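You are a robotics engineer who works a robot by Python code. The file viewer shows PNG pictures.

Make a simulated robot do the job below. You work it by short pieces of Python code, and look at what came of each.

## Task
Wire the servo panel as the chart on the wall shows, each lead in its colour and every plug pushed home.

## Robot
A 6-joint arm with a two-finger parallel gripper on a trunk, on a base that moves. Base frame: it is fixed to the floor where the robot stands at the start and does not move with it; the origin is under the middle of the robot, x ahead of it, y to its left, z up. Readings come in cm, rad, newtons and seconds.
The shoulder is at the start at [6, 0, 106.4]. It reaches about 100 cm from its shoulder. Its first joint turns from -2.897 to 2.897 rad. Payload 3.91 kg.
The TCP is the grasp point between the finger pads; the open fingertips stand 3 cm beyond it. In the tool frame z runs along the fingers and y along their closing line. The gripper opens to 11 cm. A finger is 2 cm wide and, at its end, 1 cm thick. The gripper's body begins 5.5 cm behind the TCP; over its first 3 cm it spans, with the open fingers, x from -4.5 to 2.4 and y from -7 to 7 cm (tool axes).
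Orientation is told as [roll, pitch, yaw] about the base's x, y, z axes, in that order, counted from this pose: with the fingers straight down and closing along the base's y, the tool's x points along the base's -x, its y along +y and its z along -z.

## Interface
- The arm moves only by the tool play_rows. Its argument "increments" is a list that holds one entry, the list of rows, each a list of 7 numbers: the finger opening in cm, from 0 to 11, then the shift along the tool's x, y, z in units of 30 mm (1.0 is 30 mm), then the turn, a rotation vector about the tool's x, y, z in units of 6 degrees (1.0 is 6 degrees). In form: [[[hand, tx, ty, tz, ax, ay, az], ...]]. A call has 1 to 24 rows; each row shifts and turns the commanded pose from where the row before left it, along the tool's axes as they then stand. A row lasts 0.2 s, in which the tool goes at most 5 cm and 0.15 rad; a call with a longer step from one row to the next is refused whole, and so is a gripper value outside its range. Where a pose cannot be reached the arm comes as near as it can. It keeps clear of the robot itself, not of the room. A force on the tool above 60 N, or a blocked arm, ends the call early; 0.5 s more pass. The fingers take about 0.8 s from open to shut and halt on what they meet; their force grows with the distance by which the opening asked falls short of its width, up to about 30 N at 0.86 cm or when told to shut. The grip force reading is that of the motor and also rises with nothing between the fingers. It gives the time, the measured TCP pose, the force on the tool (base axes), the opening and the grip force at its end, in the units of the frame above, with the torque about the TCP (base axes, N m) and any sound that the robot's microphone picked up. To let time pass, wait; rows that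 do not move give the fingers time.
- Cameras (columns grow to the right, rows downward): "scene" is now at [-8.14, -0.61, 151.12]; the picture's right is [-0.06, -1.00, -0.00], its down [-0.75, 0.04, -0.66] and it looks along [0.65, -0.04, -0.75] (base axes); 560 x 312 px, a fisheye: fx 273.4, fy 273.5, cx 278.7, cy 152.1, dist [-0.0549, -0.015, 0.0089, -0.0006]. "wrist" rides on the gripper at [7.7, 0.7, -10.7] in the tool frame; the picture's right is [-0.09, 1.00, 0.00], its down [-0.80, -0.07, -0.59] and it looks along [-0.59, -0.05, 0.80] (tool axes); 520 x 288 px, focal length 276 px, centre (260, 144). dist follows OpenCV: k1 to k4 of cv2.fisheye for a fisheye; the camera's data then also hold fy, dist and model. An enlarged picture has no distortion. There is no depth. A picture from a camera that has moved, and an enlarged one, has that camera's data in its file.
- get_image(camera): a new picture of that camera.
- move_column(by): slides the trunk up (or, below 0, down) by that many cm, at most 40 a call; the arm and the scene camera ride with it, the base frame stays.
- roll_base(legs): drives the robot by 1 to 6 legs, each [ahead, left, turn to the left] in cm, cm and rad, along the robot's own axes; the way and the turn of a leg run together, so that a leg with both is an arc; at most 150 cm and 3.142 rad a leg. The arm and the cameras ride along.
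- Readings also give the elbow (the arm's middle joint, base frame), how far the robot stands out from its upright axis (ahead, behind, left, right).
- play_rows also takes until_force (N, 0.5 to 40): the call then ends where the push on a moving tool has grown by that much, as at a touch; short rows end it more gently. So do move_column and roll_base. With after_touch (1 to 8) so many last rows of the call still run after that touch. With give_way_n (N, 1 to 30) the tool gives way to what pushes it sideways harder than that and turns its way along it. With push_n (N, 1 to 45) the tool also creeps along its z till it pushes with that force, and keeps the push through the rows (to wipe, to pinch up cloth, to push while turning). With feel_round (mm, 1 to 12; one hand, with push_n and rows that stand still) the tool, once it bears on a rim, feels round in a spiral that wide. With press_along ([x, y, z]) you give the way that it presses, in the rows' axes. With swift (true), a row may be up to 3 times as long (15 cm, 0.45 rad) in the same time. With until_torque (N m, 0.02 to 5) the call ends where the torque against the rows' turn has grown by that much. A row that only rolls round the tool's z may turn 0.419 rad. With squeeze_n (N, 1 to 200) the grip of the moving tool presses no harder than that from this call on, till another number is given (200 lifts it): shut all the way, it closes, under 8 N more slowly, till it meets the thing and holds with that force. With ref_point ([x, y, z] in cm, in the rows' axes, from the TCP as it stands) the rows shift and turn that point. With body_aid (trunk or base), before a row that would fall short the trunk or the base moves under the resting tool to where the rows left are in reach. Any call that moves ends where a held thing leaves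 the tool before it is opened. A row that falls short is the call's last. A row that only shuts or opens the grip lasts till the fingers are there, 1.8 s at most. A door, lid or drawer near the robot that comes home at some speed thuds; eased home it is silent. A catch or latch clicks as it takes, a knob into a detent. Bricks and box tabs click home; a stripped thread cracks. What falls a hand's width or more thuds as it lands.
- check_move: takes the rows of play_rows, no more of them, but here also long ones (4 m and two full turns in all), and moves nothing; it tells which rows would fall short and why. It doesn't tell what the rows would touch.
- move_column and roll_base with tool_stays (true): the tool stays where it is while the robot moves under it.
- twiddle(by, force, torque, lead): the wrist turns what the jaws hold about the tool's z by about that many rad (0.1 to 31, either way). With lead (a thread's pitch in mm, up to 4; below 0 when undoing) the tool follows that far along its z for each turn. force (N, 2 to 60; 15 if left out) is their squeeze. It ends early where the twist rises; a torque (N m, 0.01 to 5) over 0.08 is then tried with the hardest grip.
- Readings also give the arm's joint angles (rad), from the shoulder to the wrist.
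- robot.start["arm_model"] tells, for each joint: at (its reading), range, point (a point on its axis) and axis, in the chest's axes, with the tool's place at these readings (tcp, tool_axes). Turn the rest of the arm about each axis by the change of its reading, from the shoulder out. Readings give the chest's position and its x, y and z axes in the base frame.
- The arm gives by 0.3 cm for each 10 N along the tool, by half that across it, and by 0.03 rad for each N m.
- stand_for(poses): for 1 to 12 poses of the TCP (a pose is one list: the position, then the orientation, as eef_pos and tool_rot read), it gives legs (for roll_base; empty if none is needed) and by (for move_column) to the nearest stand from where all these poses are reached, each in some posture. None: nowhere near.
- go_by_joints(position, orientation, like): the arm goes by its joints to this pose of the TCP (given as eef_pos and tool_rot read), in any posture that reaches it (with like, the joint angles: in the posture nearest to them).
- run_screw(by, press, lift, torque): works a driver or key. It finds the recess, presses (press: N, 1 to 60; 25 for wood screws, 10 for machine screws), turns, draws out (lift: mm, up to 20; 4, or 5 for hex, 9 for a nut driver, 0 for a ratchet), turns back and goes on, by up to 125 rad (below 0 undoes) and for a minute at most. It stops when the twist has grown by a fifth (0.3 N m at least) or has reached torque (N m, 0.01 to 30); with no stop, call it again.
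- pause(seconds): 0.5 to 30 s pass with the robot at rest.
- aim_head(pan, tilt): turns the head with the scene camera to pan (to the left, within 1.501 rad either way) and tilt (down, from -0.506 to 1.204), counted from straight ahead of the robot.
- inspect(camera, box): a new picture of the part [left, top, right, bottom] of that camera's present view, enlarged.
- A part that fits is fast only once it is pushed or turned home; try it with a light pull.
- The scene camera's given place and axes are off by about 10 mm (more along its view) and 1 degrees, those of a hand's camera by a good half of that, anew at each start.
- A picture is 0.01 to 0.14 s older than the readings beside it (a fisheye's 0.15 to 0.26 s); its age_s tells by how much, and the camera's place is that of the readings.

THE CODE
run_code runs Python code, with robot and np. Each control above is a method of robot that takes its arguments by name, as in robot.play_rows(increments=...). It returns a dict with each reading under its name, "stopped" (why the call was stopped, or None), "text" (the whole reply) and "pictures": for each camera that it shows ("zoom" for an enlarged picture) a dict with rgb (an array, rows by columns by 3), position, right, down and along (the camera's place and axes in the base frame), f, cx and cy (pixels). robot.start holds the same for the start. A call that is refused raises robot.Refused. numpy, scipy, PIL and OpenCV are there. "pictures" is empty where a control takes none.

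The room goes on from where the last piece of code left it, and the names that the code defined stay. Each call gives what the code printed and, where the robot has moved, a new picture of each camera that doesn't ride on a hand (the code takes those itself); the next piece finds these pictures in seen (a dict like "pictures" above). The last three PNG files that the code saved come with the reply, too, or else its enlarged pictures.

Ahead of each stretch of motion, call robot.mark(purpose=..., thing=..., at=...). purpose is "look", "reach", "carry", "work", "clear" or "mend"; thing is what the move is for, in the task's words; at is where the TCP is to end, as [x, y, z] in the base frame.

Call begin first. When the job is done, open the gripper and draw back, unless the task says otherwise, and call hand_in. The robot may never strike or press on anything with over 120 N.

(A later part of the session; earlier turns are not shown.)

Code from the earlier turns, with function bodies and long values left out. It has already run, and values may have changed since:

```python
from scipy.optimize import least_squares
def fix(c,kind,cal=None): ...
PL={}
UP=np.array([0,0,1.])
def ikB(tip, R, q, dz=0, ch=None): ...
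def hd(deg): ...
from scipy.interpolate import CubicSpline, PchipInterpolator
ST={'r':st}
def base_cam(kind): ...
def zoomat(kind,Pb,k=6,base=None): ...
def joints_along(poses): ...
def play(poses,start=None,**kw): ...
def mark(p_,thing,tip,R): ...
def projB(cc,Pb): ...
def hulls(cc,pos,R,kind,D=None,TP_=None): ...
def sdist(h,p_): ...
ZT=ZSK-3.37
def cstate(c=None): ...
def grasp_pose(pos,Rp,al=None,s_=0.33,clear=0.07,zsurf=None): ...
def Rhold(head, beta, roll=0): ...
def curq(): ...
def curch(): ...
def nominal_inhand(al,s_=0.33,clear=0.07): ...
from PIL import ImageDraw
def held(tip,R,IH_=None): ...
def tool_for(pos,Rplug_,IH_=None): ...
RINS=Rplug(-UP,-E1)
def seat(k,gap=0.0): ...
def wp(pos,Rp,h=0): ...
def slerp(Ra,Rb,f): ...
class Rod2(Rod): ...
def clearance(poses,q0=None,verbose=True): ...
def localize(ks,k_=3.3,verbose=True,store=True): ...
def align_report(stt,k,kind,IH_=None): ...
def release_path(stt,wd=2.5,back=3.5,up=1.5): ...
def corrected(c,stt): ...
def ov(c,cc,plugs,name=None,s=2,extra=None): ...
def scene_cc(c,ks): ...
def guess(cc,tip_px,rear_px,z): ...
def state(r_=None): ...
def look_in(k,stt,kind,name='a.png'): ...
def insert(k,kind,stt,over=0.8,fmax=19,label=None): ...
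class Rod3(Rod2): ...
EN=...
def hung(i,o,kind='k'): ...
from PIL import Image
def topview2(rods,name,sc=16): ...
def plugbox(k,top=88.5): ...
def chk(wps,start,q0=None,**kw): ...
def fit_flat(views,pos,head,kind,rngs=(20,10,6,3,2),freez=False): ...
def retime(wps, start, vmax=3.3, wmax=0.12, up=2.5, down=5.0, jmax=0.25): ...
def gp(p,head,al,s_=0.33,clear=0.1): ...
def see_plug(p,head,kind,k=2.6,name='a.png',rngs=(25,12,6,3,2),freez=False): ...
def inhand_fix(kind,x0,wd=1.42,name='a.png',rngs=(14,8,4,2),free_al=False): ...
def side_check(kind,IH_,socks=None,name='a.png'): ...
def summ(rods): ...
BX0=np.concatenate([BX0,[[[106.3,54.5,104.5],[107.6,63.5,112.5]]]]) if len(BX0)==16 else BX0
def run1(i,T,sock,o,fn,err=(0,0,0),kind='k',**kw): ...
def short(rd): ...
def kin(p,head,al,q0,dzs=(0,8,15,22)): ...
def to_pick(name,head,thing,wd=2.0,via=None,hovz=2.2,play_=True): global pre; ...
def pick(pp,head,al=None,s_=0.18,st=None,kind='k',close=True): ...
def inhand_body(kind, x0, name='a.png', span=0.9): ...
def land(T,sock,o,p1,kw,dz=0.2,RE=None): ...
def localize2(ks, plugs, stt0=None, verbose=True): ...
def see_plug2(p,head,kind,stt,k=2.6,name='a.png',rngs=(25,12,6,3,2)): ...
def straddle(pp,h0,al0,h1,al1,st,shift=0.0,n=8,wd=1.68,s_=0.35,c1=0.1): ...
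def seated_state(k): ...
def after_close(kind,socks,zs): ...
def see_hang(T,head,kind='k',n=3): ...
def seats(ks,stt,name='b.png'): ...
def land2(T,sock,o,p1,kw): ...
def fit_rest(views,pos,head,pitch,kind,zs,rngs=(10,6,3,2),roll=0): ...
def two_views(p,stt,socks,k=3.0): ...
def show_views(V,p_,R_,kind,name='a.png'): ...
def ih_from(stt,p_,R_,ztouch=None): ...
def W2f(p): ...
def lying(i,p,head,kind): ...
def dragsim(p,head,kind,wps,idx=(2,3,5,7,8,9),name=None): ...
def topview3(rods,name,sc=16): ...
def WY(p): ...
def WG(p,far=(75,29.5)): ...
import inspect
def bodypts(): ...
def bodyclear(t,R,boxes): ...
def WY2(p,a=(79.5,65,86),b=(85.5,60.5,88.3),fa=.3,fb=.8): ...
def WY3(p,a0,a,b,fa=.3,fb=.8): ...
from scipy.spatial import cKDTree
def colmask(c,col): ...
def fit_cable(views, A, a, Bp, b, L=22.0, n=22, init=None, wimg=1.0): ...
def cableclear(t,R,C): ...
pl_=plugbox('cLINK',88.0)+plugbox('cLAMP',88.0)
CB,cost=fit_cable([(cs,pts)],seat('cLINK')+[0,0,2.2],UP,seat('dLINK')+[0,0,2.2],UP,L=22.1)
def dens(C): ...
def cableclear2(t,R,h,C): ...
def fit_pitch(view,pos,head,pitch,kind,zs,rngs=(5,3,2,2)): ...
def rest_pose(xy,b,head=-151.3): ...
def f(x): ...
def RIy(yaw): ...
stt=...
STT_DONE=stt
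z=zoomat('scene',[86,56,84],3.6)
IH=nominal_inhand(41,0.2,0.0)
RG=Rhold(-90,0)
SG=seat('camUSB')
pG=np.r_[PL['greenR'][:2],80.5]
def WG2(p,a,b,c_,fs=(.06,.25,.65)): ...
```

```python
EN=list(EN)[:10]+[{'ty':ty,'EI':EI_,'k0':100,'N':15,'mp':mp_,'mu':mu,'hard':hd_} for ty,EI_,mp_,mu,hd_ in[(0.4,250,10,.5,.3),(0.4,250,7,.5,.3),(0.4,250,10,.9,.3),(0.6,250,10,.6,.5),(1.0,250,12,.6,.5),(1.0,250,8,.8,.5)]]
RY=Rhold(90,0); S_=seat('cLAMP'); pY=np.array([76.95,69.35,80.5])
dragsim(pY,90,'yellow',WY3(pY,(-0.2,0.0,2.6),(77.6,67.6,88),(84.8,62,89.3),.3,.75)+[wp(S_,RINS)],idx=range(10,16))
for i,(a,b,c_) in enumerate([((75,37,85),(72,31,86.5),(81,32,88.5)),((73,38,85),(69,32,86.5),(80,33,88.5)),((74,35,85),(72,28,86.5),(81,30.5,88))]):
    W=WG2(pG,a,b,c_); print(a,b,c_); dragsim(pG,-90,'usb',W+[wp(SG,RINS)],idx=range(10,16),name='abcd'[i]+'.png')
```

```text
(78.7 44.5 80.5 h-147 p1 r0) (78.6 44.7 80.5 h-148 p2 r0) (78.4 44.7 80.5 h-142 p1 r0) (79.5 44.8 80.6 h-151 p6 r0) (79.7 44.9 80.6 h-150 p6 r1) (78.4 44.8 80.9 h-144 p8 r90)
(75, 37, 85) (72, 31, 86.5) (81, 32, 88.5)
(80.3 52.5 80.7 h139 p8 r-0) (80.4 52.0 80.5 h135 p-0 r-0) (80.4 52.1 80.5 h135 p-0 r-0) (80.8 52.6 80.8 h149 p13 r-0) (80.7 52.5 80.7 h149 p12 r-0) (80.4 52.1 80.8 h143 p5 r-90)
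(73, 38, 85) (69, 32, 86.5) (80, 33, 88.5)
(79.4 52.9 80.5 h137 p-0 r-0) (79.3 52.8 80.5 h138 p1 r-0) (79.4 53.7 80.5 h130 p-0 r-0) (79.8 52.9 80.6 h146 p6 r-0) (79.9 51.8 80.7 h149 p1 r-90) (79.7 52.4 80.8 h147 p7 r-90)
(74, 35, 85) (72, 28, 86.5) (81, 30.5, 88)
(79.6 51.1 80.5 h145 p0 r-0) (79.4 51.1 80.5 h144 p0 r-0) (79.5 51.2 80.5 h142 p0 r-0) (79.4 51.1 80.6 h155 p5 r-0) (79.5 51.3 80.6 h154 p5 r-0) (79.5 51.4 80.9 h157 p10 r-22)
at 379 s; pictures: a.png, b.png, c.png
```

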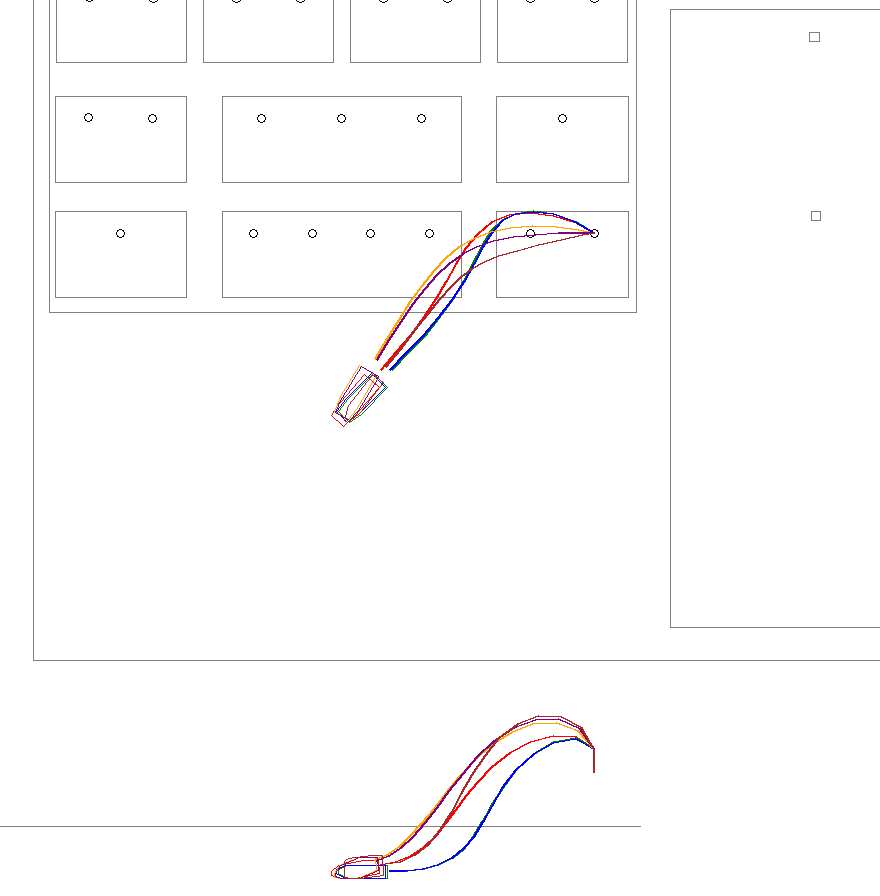

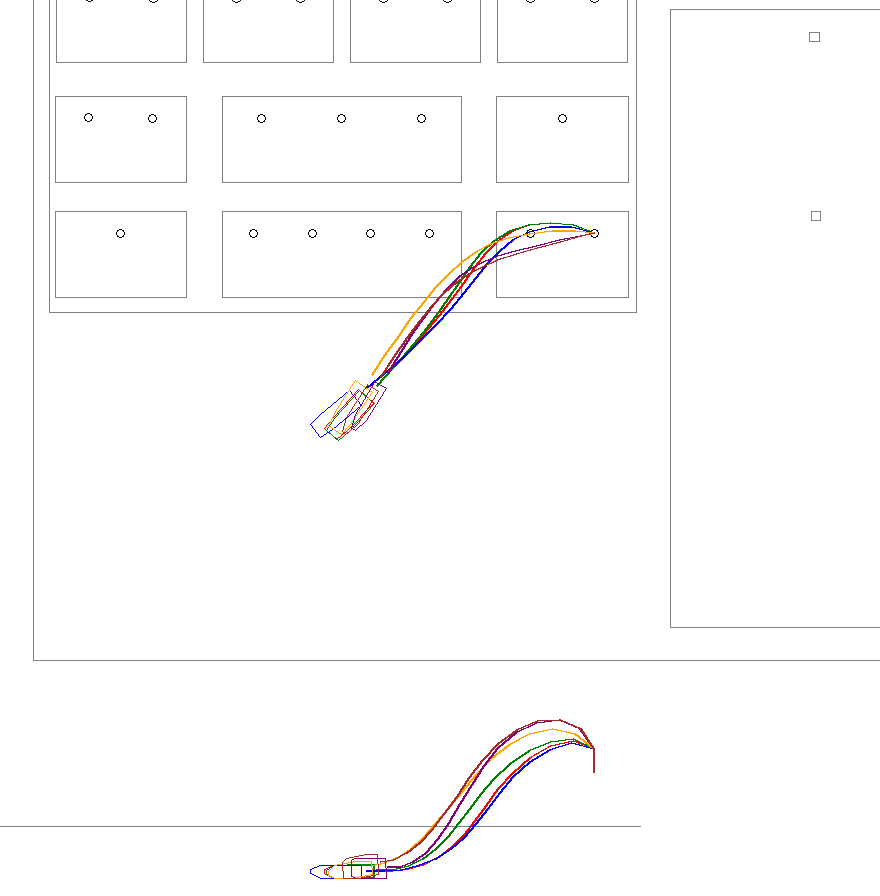

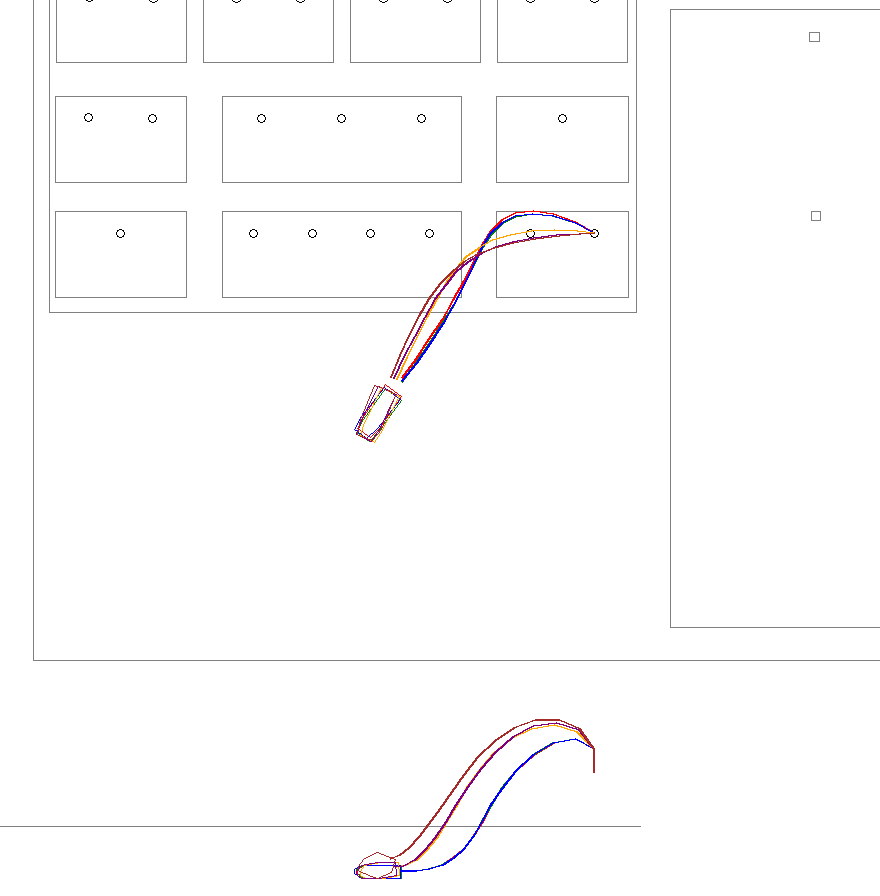

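```python
c=zoomat('scene',[89,62,87],6); cs=scene_cc(c,['cSTOP','5V','cCAM'])
m=colmask(c,'yellow'); ys,xs=np.nonzero(m); pts=np.c_[xs,ys]+.5
for k in('cLAMP','lampIN'):
    for h in hulls(cs,seat(k),RINS,'yellow'): pts=pts[sdist(h,pts)>2]
pts=pts[::8]
ctrl=np.array([[90.4,59.16,86.8],[90.2,58.6,88.6],[89,57,89.3],[87.3,56.3,88.2],[86.5,58.5,87.2],[87,61.5,87.5],[88.5,64.5,89],[90,66.8,88.8],[90.4,67.46,86.8]])
s_=np.r_[0,np.cumsum(np.linalg.norm(np.diff(ctrl,axis=0),axis=1))]; init=CubicSpline(s_,ctrl)(np.linspace(0,s_[-1],23))
def fit_cable2(views,init,a,b,L=22.1):
    n=len(init)-1; ds=L/n; A,Bp=init[0],init[-1]
    def f(x,w):
        P=np.vstack([A,x.reshape(-1,3),Bp]); d=np.diff(P,axis=0); l=np.linalg.norm(d,axis=1); u=np.vstack([a,d/l[:,None],-b]); out=[(l-ds)*30,np.diff(u,axis=0).ravel()*3]
        for cc,pts in views: out.append(w*cKDTree(projB(cc,dens(P))).query(pts)[0]/np.sqrt(len(pts)))
        return np.concatenate(out)
    so=least_squares(f,init[1:-1].ravel(),args=(1.5,),max_nfev=80); return np.vstack([A,so.x.reshape(-1,3),Bp]),so.cost
CY,cost=fit_cable2([(cs,pts)],init,UP,UP); print(cost,CY[::2].round(1))
im=Image.fromarray(c['rgb']).resize((1120,1120)); d=ImageDraw.Draw(im); d.line([tuple(q*2) for q in projB(cs,CY)],fill='cyan'); im.save('a.png')
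pre,w1=release_path(STT_DONE,back=4.0,up=1.0); ST['hand']=2.5
for hh in(-90,-84):
    g,Rg=gp(pG,hh,41,0.17); hov=g-0.6*hd(hh)+[0,0,2.2]
    W=[w1,(np.array([81.5,61,90]),slerp(STT_DONE[1],Rg,.3),2.5),(np.array([80.3,47,87]),slerp(STT_DONE[1],Rg,.88),2.5),(hov,Rg,2.5)]
    ps=pre+retime(W,pre[-1][:2],vmax=3.8,wmax=0.135,up=2,down=3.5)
    print(joints_along(ps)); clearance(ps)
    print([cableclear2(t,R,h,CY) for t,R,h in ps],cableclear2(g,Rg,2.5,CY),cableclear2(g,Rg,2.5,CB),bodyclear(g,Rg,pl_),bodyclear(g,Rg,BX0))
```

```text
scene shift [-1.3 -0.3] 2
16.964692243202922 [[90.4 59.2 86.8]
 [90.9 58.8 88.7]
 [91.1 57.  89.4]
 [89.8 55.7 88.8]
 [88.1 56.4 88.2]
 [87.3 58.2 88.5]
 [87.6 60.  89.3]
 [88.3 61.7 90.2]
 [89.  63.6 90.5]
 [89.7 65.4 90. ]
 [90.1 66.8 88.7]
 [90.4 67.5 86.8]]
rows 24 ik ok True limit hit False min [ 0.89  0.38  1.41 -1.32  0.45 -0.81] max [ 1.11  0.71  1.72 -0.39  1.48  1.72] max step [0.04 0.07 0.04 0.17 0.09 0.24]
True
clearance {'cam': (6.2, [90.3, 67.5, 84.3]), 'body': (3.4, [81.5, 43.0, 83.0]), 'wrist': (7.3, [81.5, 43.0, 83.0]), 'fore': (9.9, [81.5, 43.0, 83.0])}
[1.4, 1.5, 1.5, 1.4, 1.4, 2.8, 3.4, 3.9, 4.2, 4.5, 4.6, 4.8, 4.9, 5.2, 5.5, 6.0, 6.7, 6.9, 6.1, 5.4, 4.6, 3.4, 2.5, 2.2] 2.1 2.6 1.9 1.2
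rows 24 ik ok True limit hit False min [ 0.89  0.38  1.45 -1.32  0.45 -0.84] max [ 1.1   0.68  1.72 -0.42  1.41  1.72] max step [0.04 0.07 0.04 0.17 0.09 0.25]
True
clearance {'cam': (6.2, [90.3, 67.5, 84.3]), 'body': (3.4, [81.5, 43.0, 83.0]), 'wrist': (7.9, [81.5, 43.0, 83.0]), 'fore': (9.7, [81.5, 43.0, 83.0])}
[1.4, 1.5, 1.5, 1.4, 1.4, 2.9, 3.5, 3.9, 4.3, 4.5, 4.6, 4.8, 4.9, 5.2, 5.5, 6.0, 6.6, 7.1, 6.4, 5.9, 4.6, 3.6, 2.8, 2.6] 2.3 3.5 2.7 1.2
at 379 s; pictures: a.png
```

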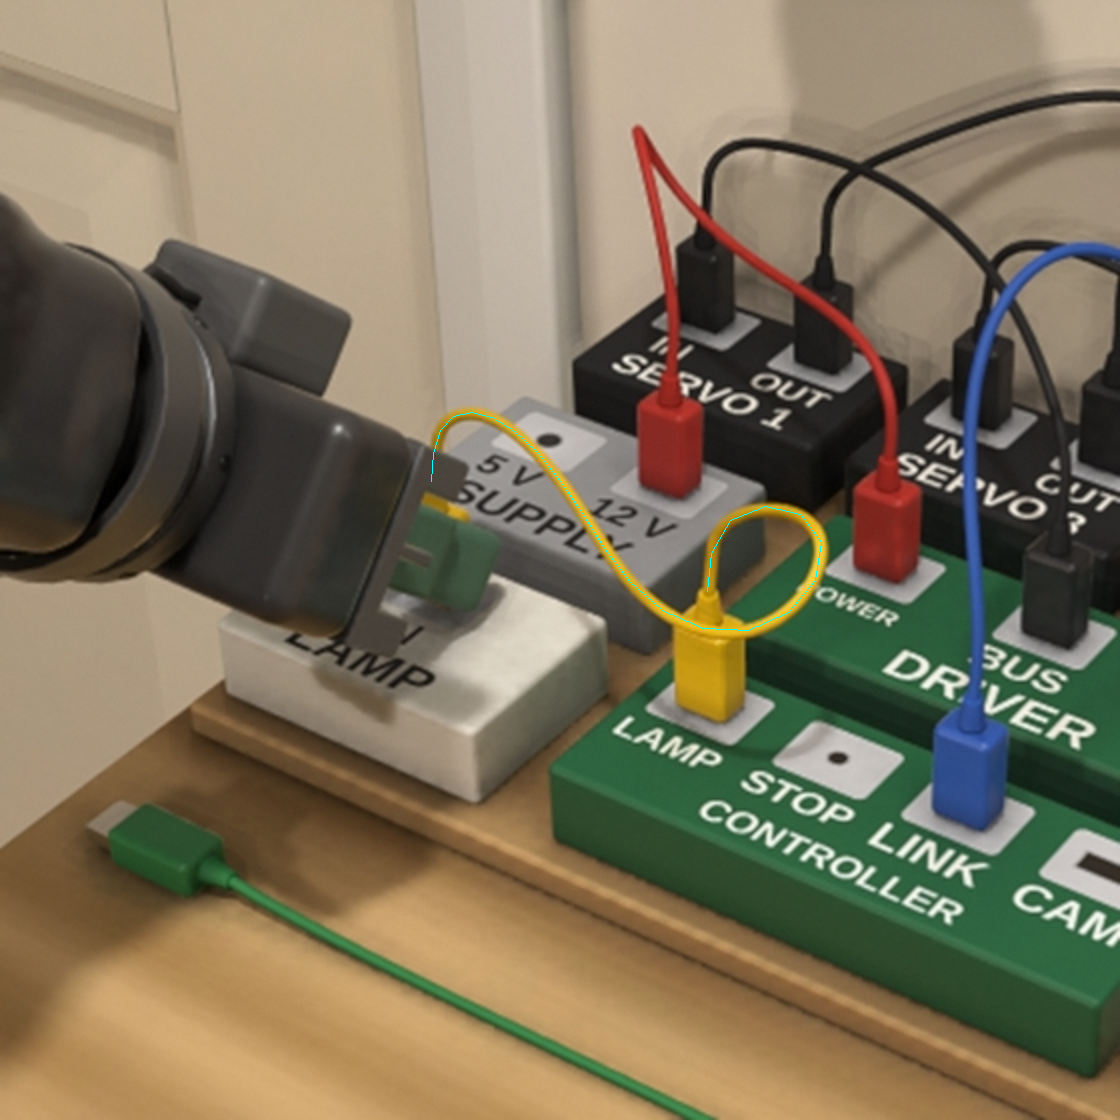

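```python
AL=42; g,Rg=gp(pG,-89,AL,0.17); hov=g-0.6*hd(-89)+[0,0,2.2]
W=[w1,(np.array([81.5,61,90]),slerp(STT_DONE[1],Rg,.3),2.5),(np.array([80.3,47,87]),slerp(STT_DONE[1],Rg,.88),2.5),(hov,Rg,2.5)]
ps=pre+retime(W,pre[-1][:2],vmax=3.8,wmax=0.135,up=2,down=3.5)
assert joints_along(ps); w_=clearance(ps); assert min(v[0] for v in w_.values())>1.2
mark('reach','green lead (CONTROLLER CAM to CAMERA USB), first plug',g,Rg); play(ps,STT_DONE)
pp,hh=see_plug(pG,-90,'usb',k=3,rngs=(20,10,6,3,2)); print(pp,hh)
```

```text
rows 24 ik ok True limit hit False min [ 0.89  0.38  1.41 -1.32  0.45 -0.83] max [ 1.12  0.7   1.72 -0.39  1.46  1.72] max step [0.04 0.07 0.04 0.17 0.09 0.24]
clearance {'cam': (6.2, [90.3, 67.5, 84.3]), 'body': (3.6, [81.5, 43.0, 83.0]), 'wrist': (7.6, [81.5, 43.0, 83.0]), 'fore': (10.2, [81.5, 43.0, 83.0])}
t=384.1 tip [81.58 43.1  83.24] z [ 0.011 -0.741 -0.671] y [-1.    -0.017  0.003] F [-0.1 -0.2 -0.2] w 2.48 gf 0.1 q [ 1.12  0.7   1.51 -0.74  1.43 -0.83] stop: None
    ["joints allow a turn about the tool's z of: [3.84, -2.094]"]
    err [ 0.07 -0.23  0.15] [ 0.001  0.004 -0.001]
fit n [88] rms 0.65 pos [81.72 42.64 80.5 ] head -94.0 pitch -0.0 roll 0.0
[81.718 42.637 80.5  ] -93.9900334216424
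at 384 s; pictures: scene, a.png
```

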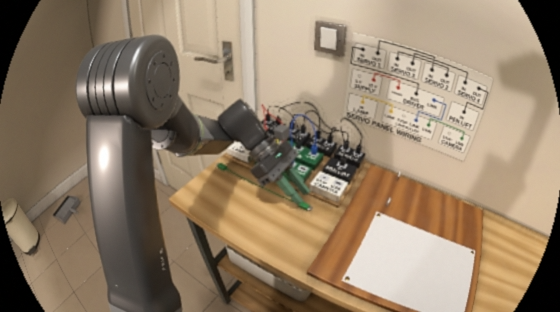

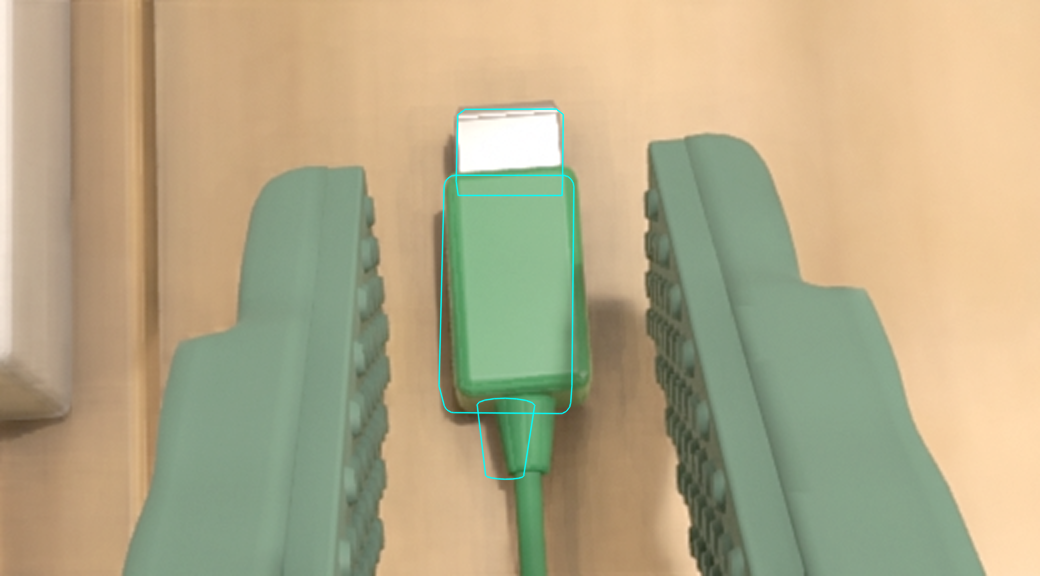

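```python
pp,hh=see_plug(np.array([81.62,42.58,80.5]),-89,'usb',k=3,rngs=(4,3,2),name='b.png'); print(pp,hh)
assert abs(hh+89)<2.5 and np.linalg.norm(pp[:2]-[81.62,42.58])<0.12
ok=pick(pp,-89,s_=0.15,st=cstate(ST['view'][0])); print(ok)
if ok: IH=inhand_body('usb',nominal_inhand(AL,0.2,0.0))
```

```text
fit n [90] rms 0.5 pos [81.61 42.57 80.5 ] head -90.5 pitch -0.0 roll 0.0
[81.613 42.569 80.5  ] -90.47422549600032
rows 10 ik ok True limit hit False min [ 1.12  0.7   1.51 -0.77  1.37 -0.83] max [ 1.13  0.74  1.54 -0.74  1.43 -0.79] max step [0.01 0.01 0.01 0.01 0.01 0.01]
clearance {'cam': (11.6, [81.6, 42.4, 80.4]), 'body': (0.9, [81.6, 42.4, 80.4]), 'wrist': (5.2, [81.6, 42.4, 80.4]), 'fore': (7.7, [81.6, 42.4, 80.4])}
t=386.2 tip [81.51 42.46 80.86] z [ 0.01  -0.742 -0.67 ] y [-1.    -0.015  0.002] F [0.  0.4 2.1] w 2.47 gf 0.2 q [ 1.12  0.73  1.53 -0.76  1.38 -0.8 ] stop: stopped in row 8: the force on the tool changed by as much as was asked; the commanded pose now lies on the row's line, as far along as the tool got
    ["joints allow a turn about the tool's z of: [3.665, -2.094]", "stopped in row 8: the force on the tool changed by as much as was asked; the commanded pose now lies on the row's line, as far along as the tool got"]
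    err [-0.15 -0.13  0.4 ] [ 0.001  0.003 -0.002]
    height over plan 0.04
t=386.7 tip [81.51 42.42 80.88] z [ 0.008 -0.742 -0.67 ] y [-1.    -0.015  0.005] F [-0.3  1.  -0.5] w 1.4 gf 29.5 q [ 1.13  0.73  1.53 -0.76  1.38 -0.8 ] stop: None
    ['mean force: [-0.16, -0.25, 1.14]', "joints allow a turn about the tool's z of: [3.665, -2.094]"]
True
in hand [-0.29  0.    3.02 42.    0.    0.  ] slid 0.02 score 169 finger corner behind face by 0.42
at 387 s; pictures: scene, b.png, a.png
```

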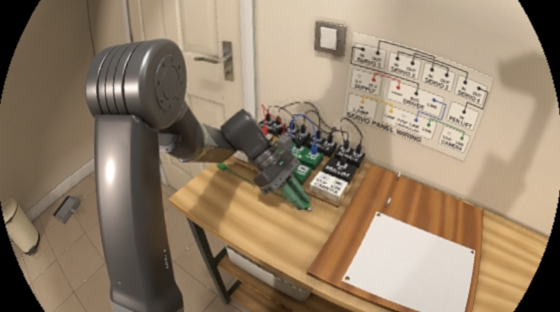

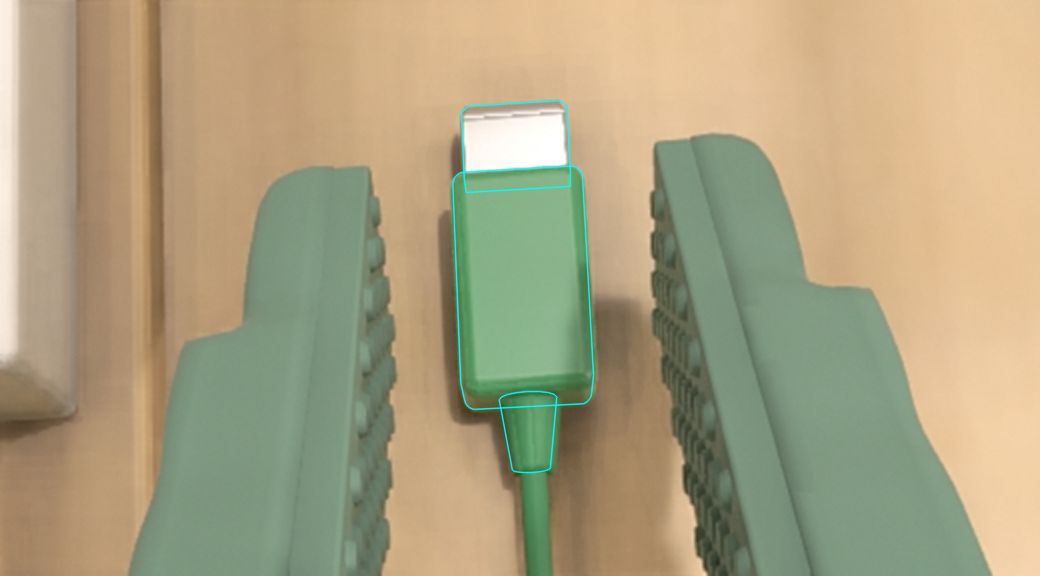

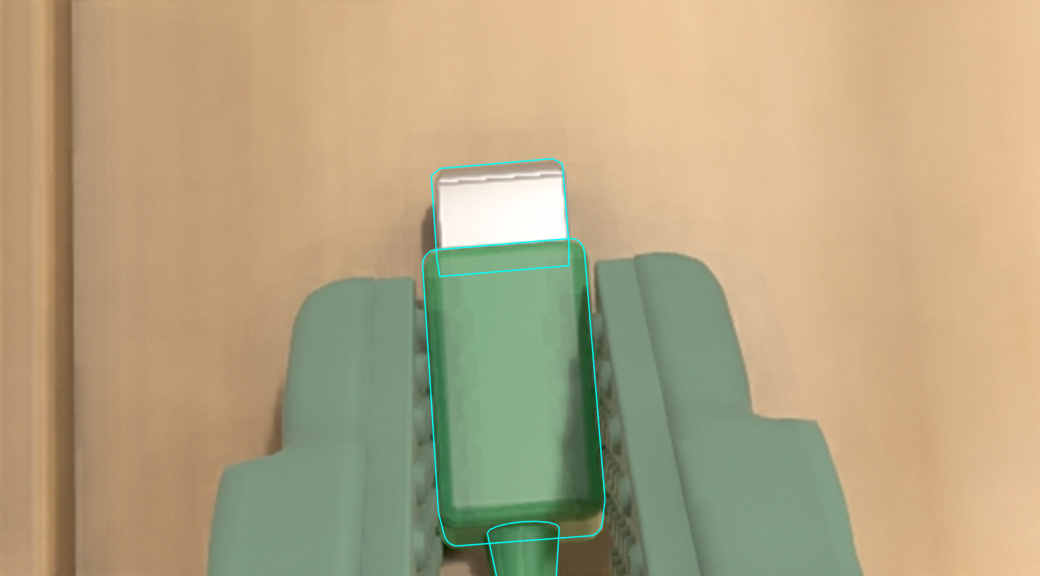

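```python
st=state(); p0,RG=held(*st); SG=seat('camUSB')
W=WG2(p0,(75,35.5,85),(73,29,86.5),(81.5,31,88.2))
ps=retime(W,st,vmax=2.8,wmax=0.13,up=2.5,down=4)
print(joints_along(ps)); w_=clearance(ps); print([bodyclear(t,R,BX0) for t,R,h in ps]); print([cableclear2(t,R,h,CY) for t,R,h in ps])
q=curq()
for t,R,h in ps+[tool_for(SG,RINS)+(0,)]:
    q,ok=ikB(t,R,q,0,curch()); pp_,Rp_=held(t,R); print(q.round(2),(pp_+Rp_[:,0]*2.2).round(1))
dragsim(pG,-90,'usb',W+[wp(SG,RINS)],idx=(3,8,10,12,13,14))
```

```text
rows 23 ik ok True limit hit False min [ 1.13  0.31  1.53 -0.76  0.3  -0.81] max [ 1.6   0.73  1.79 -0.07  1.39  0.17] max step [0.08 0.06 0.07 0.07 0.1  0.12]
True
clearance {'cam': (9.3, [90.2, 37.8, 86.2]), 'body': (1.9, [81.3, 42.1, 81.3]), 'wrist': (6.1, [81.3, 42.1, 81.3]), 'fore': (8.6, [81.3, 42.1, 81.3])}
[1.9, 3.5, 5.1, 6.5, 7.9, 9.1, 10.1, 10.4, 10.7, 11.3, 11.9, 12.3, 12.4, 12.5, 12.5, 12.6, 12.7, 12.7, 11.9, 10.8, 9.9, 8.8, 8.5]
[2.5, 3.9, 6.9, 9.8, 12.5, 15.3, 18.6, 21.6, 23.4, 24.3, 24.4, 23.8, 23.2, 22.8, 21.8, 20.7, 19.3, 17.7, 16.1, 14.9, 14.0, 13.4, 13.2]
[ 1.13  0.71  1.54 -0.76  1.38 -0.8 ] [81.3 40.1 81. ]
[ 1.14  0.68  1.55 -0.75  1.39 -0.81] [80.6 39.6 82.4]
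[ 1.16  0.61  1.61 -0.74  1.37 -0.8 ] [78.8 37.9 83.7]
[ 1.19  0.55  1.68 -0.75  1.34 -0.79] [76.9 36.  84.2]
[ 1.22  0.5   1.74 -0.75  1.3  -0.79] [75.2 33.9 84.7]
[ 1.28  0.45  1.77 -0.74  1.25 -0.79] [74.1 31.5 85.2]
[ 1.36  0.4   1.79 -0.71  1.19 -0.78] [73.2 29.1 85.5]
[ 1.43  0.36  1.79 -0.66  1.14 -0.77] [72.7 27.4 85.7]
[ 1.47  0.33  1.78 -0.59  1.1  -0.75] [72.5 27.  85.8]
[ 1.5   0.31  1.76 -0.52  1.07 -0.71] [73.  27.2 86. ]
[ 1.52  0.31  1.73 -0.46  1.04 -0.68] [74.1 27.6 86.2]
[ 1.54  0.31  1.69 -0.39  1.   -0.64] [75.5 28.  86.3]
[ 1.56  0.32  1.66 -0.32  0.97 -0.6 ] [77.2 28.6 86.4]
[ 1.58  0.33  1.63 -0.26  0.92 -0.55] [79.  29.2 86.4]
[ 1.59  0.34  1.61 -0.2   0.87 -0.49] [80.6 29.8 86.4]
[ 1.6   0.34  1.61 -0.14  0.8  -0.43] [82.1 30.8 86.3]
[ 1.59  0.35  1.61 -0.1   0.72 -0.34] [83.6 32.1 86.2]
[ 1.57  0.35  1.62 -0.08  0.64 -0.24] [85.2 33.8 86.1]
[ 1.55  0.37  1.64 -0.07  0.54 -0.12] [86.9 35.4 85.9]
[ 1.53  0.38  1.65 -0.08  0.45  0.  ] [88.4 36.8 85.7]
[ 1.51  0.4   1.66 -0.1   0.37  0.1 ] [89.7 37.5 85.4]
[ 1.51  0.42  1.67 -0.12  0.32  0.15] [90.2 37.8 84.5]
[ 1.51  0.43  1.68 -0.13  0.3   0.17] [90.4 37.8 84.2]
[ 1.51  0.46  1.71 -0.16  0.25  0.19] [90.4 37.8 82.4]
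(80.1 51.6 80.5 h138 p0 r-0) (80.1 51.6 80.5 h138 p0 r-0) (80.1 51.7 80.5 h138 p-0 r-0) (79.9 51.7 80.5 h139 p-0 r-0) (79.9 51.8 80.7 h149 p10 r-0) (80.1 51.9 80.7 h153 p12 r-0)
at 387 s; pictures: none, as the robot has not moved
```

```python
W=WG2(p0,(74.5,35.3,85),(72.3,28.6,86.5),(81.2,30.8,88.1))
ps=retime(W,st,vmax=2.8,wmax=0.13,up=2.5,down=4)
assert joints_along(ps); w_=clearance(ps); assert min(v[0] for v in w_.values())>1.2
mark('carry','green lead, first plug to CAMERA USB',*ps[-1][:2]); play(ps,st)
stt=localize(['camUSB','camSTOP','cCAM']); align_report(stt,'camUSB','usb'); look_in('camUSB',stt,'usb')
z=zoomat('scene',[84,46,83],4.5); Image.fromarray(z['rgb']).resize((1120,1120),Image.LANCZOS).save('b.png')
```

```text
rows 23 ik ok True limit hit False min [ 1.13  0.3   1.53 -0.76  0.3  -0.81] max [ 1.6   0.73  1.81 -0.07  1.39  0.17] max step [0.08 0.07 0.07 0.07 0.1  0.12]
clearance {'cam': (9.3, [90.2, 37.8, 86.2]), 'body': (1.9, [81.3, 42.1, 81.3]), 'wrist': (6.2, [81.3, 42.1, 81.3]), 'fore': (8.6, [81.3, 42.1, 81.3])}
t=391.8 tip [90.28 38.01 86.34] z [ 0.671 -0.001 -0.742] y [-0.001  1.    -0.003] F [-0.6 -0.7 -0.1] w 1.4 gf 29.9 q [ 1.5   0.43  1.68 -0.16  0.3   0.19] stop: None
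    ["joints allow a turn about the tool's z of: [2.793, -3.142]"]
    err [ 0.11  0.19 -0.02] [-0.005 -0.     0.004]
   camUSB [13.7  1.5] 1.02 
   camSTOP [12.   1.7] 1.25 
   cCAM [10.9  1.3] 1.01 
   shift [-0.104 -0.242  0.001] [ 0.6  0.1 -0.7] sd [0.038 0.013 0.021] res [-0.6  0.1  0.6 -0.3 -0.1  0.2]
tip - socket [0.046 0.112 0.851] axis [-0.    -0.005 -1.   ] w [ 0.003 -1.     0.005]
at 392 s; pictures: scene, a.png, b.png
```

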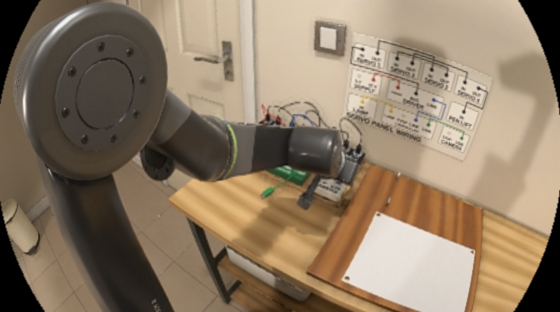

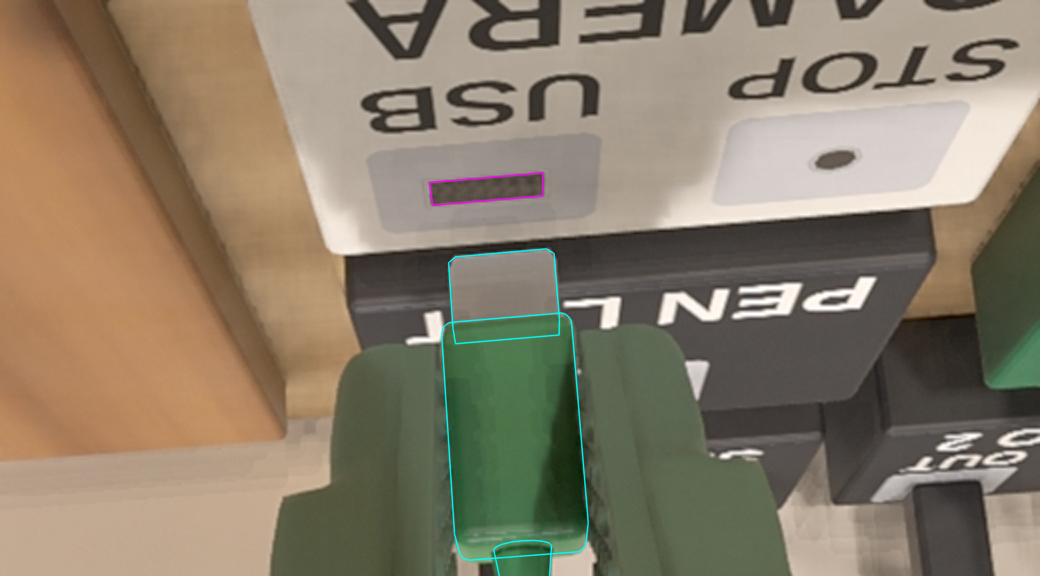

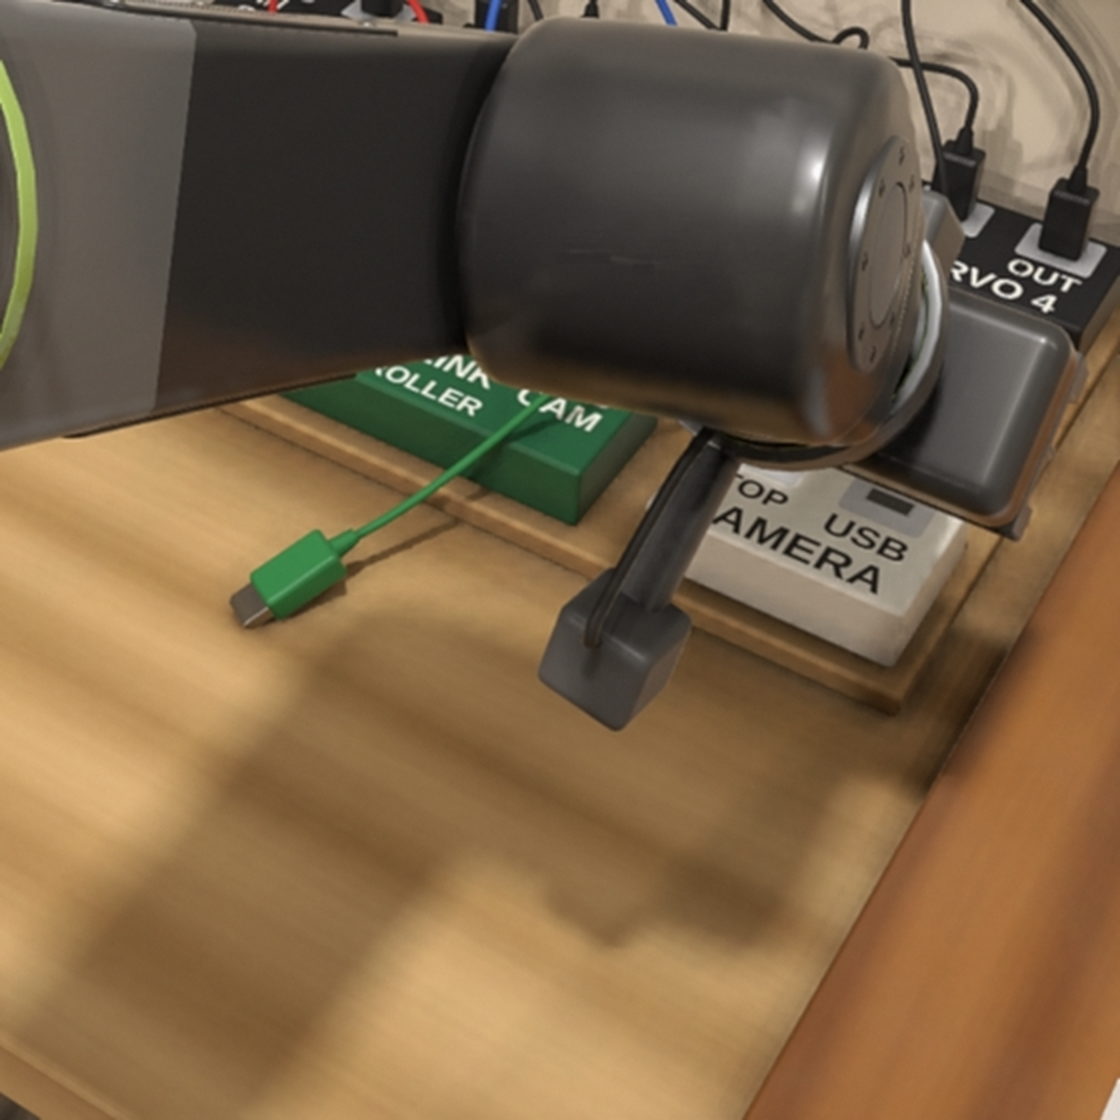

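```python
r_=insert('camUSB','usb',stt,label='green lead, plug into CAMERA USB')
stt=localize2(['camSTOP','cCAM'],[('pen','k')]); align_report(stt,'camUSB','usb'); STT_DONE=stt; seats(['camUSB'],stt,'a.png')
c=zoomat('scene',[83,49,82],6); Image.fromarray(c['rgb']).resize((1120,1120),Image.LANCZOS).save('b.png')
Image.fromarray(base_cam('wrist')['rgb']).resize((1040,576),Image.LANCZOS).save('c.png')
```

```text
tip - socket [0.046 0.112 0.851] axis [-0.    -0.005 -1.   ] w [ 0.003 -1.     0.005]
t=394.5 tip [90.23 37.85 84.37] z [ 0.674 -0.004 -0.738] y [-0.     1.    -0.005] F [1.8 2.2 2.9] w 1.4 gf 30.2 q [ 1.51  0.46  1.71 -0.18  0.23  0.22] stop: None
    ["joints allow a turn about the tool's z of: [2.793, -3.142]", 'heard: snap']
   plug pen [0. 0. 0.]
   n 2 1 shift [-0.085 -0.116 -0.088] [-0.5  0.   0.6] sd [0.041 0.016 0.022] res [-0.1  0.   0.1 -0.1  0.  -0. ]
tip - socket [ 0.067  0.02  -0.964] axis [ 0.004 -0.004 -1.   ] w [ 0.004 -1.     0.004]
at 395 s; pictures: scene, a.png, b.png, c.png
```

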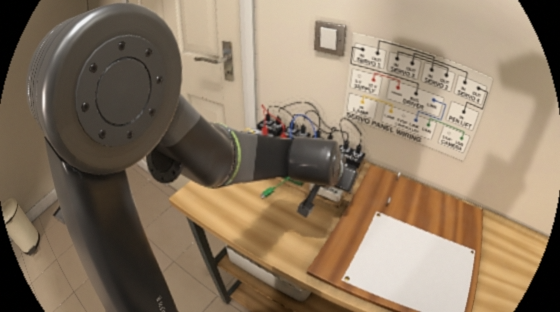

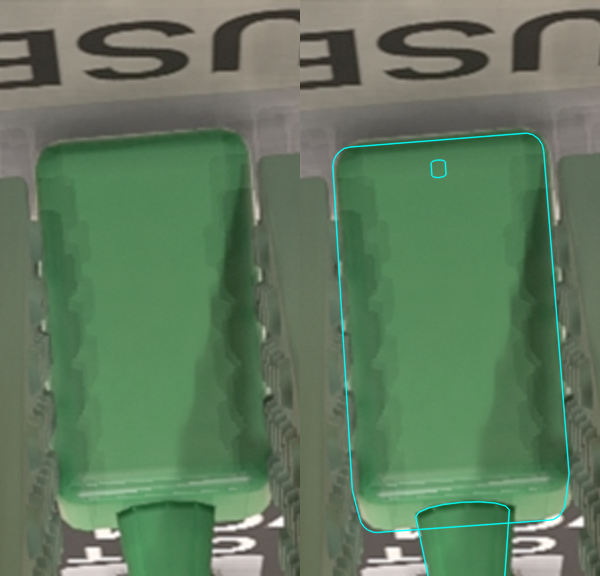

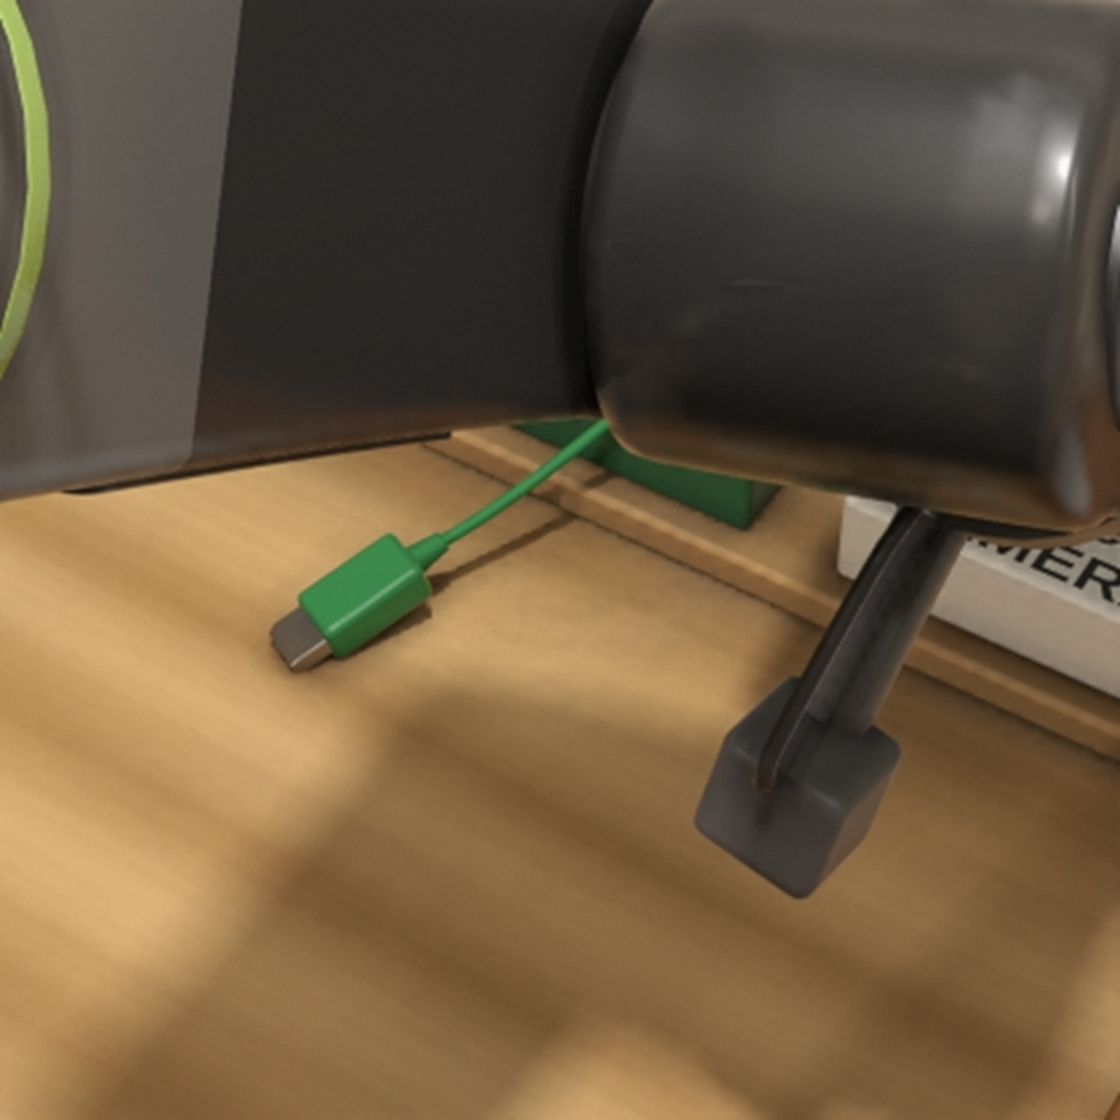

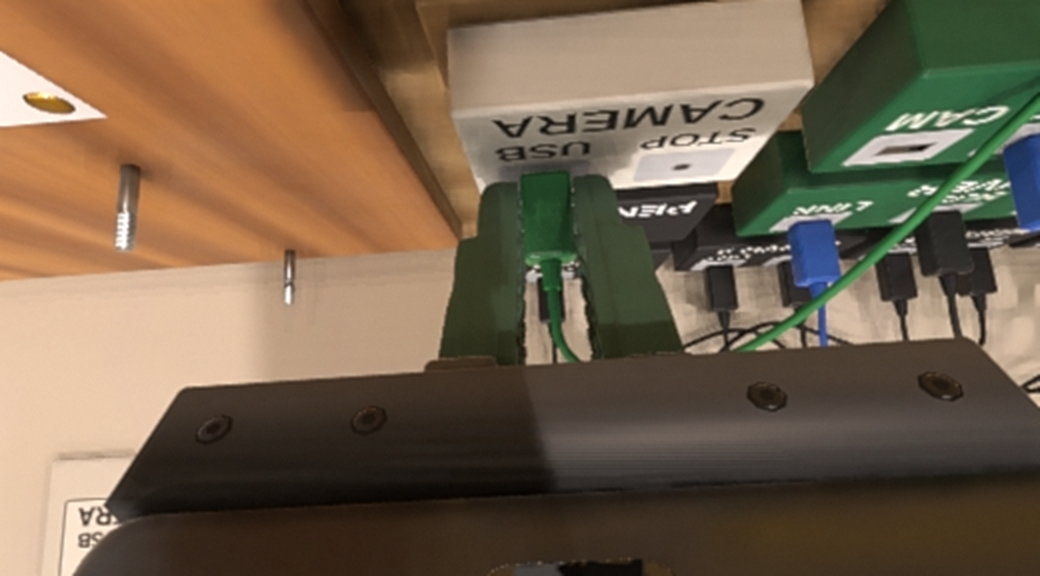

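```python
cs=fix(c,'s'); cs['cx']+=-1.5; cs['cy']+=-0.7
pg,Rg_=guess(cs,(300/2,640/2),(410/2,565/2),80.8); h0=np.degrees(np.arctan2(Rg_[1,0],Rg_[0,0])); print(pg,h0)
for pit in(8,15):
    p_,R_,an=fit_rest([(c,cs,[],1.0)],pg,h0-4,pit,'usb',ZT,rngs=(8,5,3,2))
im=ov(c,cs,[(p_,R_,'usb')],None,6); u,v=(projB(cs,p_)[0]*6).astype(int); Image.fromarray(im[v-350:v+350,u-400:u+400]).save('a.png')
pF=p_.copy(); hF,bF=an[0],an[1]; RF=Rhold(hF,bF)
Wc=base_cam('wrist'); cw=corrected(Wc,stt)
ptsw=np.array([[556,310],[560,340],[575,358],[745,348],[790,320],[830,292],[880,252],[930,208],[980,157],[1036,95]])/2
ptss=np.array([[470,525],[520,490],[560,460],[600,430]])/2
ctrl=np.array([pF-RF[:,0]*2.2,pF-RF[:,0]*6+[0,0,1.5],[88,45,88],[90,41,90],[90.4,38.3,88.8],seat('camUSB')+[0,0,2.2]])
s_=np.r_[0,np.cumsum(np.linalg.norm(np.diff(ctrl,axis=0),axis=1))]; init=CubicSpline(s_,ctrl)(np.linspace(0,s_[-1],23))
CG,cost=fit_cable2([(cw,ptsw),(cs,ptss)],init,-RF[:,0],UP); print(cost,CG[::2].round(1))
pl_=plugbox('cLINK',88.0)+plugbox('camUSB',88.0)
for h in(hF-12,hF,hF+12):
    for al in(54,58,62):
        t,R=grasp_pose(pF,Rhold(h,bF),al-bF,0.15,0.05); qq=curq()
        for f in np.linspace(0.1,1,10): qq,ok=ikB(t*f+(1-f)*np.array([85,45,92]),slerp(STT_DONE[1],R,f),qq,0,curch())
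        print(round(h),al,'plugs',bodyclear(t,R,pl_),'boxes',bodyclear(t,R,BX0),'cables',[cableclear(t,R,C) for C in(CG,CB,CY)],qq.round(2),ok)
```

```text
[85.599 61.79  80.8  ] 171.86226823231468
fit n [17] rms 0.02 pos [85.15 61.22 80.69] head -147.6 pitch 5.1 roll -7.2
fit n [18] rms 0.16 pos [85.93 61.7  80.9 ] head -148.6 pitch 15.8 roll -7.9
1504.4529973144697 [[87.7 62.8 81.5]
 [87.2 60.4 81.7]
 [86.6 58.1 81.9]
 [85.8 55.7 81.9]
 [84.8 53.5 81.8]
 [83.8 51.2 81.8]
 [84.9 49.3 83.4]
 [86.  47.3 84.9]
 [87.1 45.2 86.5]
 [88.3 43.  87.7]
 [89.4 40.3 87.6]
 [90.4 37.8 86.8]]
199 54 plugs 4.7 boxes 2.4 cables [6.9, 4.2, -1.5] [1.13 1.08 0.59 0.07 2.09 0.12] True
199 58 plugs 4.6 boxes 3.0 cables [7.0, 3.9, -1.6] [1.12 1.03 0.66 0.06 2.   0.11] True
199 62 plugs 4.5 boxes 3.6 cables [7.1, 3.7, -1.7] [1.12 0.99 0.73 0.05 1.91 0.11] True
211 54 plugs 5.9 boxes 2.4 cables [6.9, 5.4, -1.7] [ 1.09  1.08  0.62 -0.05  2.07 -0.08] True
211 58 plugs 5.6 boxes 3.0 cables [6.9, 5.1, -1.8] [ 1.09  1.03  0.68 -0.04  1.98 -0.07] True
211 62 plugs 5.3 boxes 3.6 cables [7.0, 4.7, -1.8] [ 1.09  0.99  0.75 -0.04  1.89 -0.07] True
223 54 plugs 7.3 boxes 2.4 cables [6.9, 6.7, -1.8] [ 1.05  1.06  0.68 -0.15  2.02 -0.26] True
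223 58 plugs 6.8 boxes 3.0 cables [7.0, 6.2, -1.9] [ 1.05  1.02  0.73 -0.14  1.94 -0.25] True
223 62 plugs 6.4 boxes 3.6 cables [7.1, 5.8, -1.9] [ 1.06  0.97  0.79 -0.12  1.85 -0.25] True
at 395 s; pictures: a.png
```

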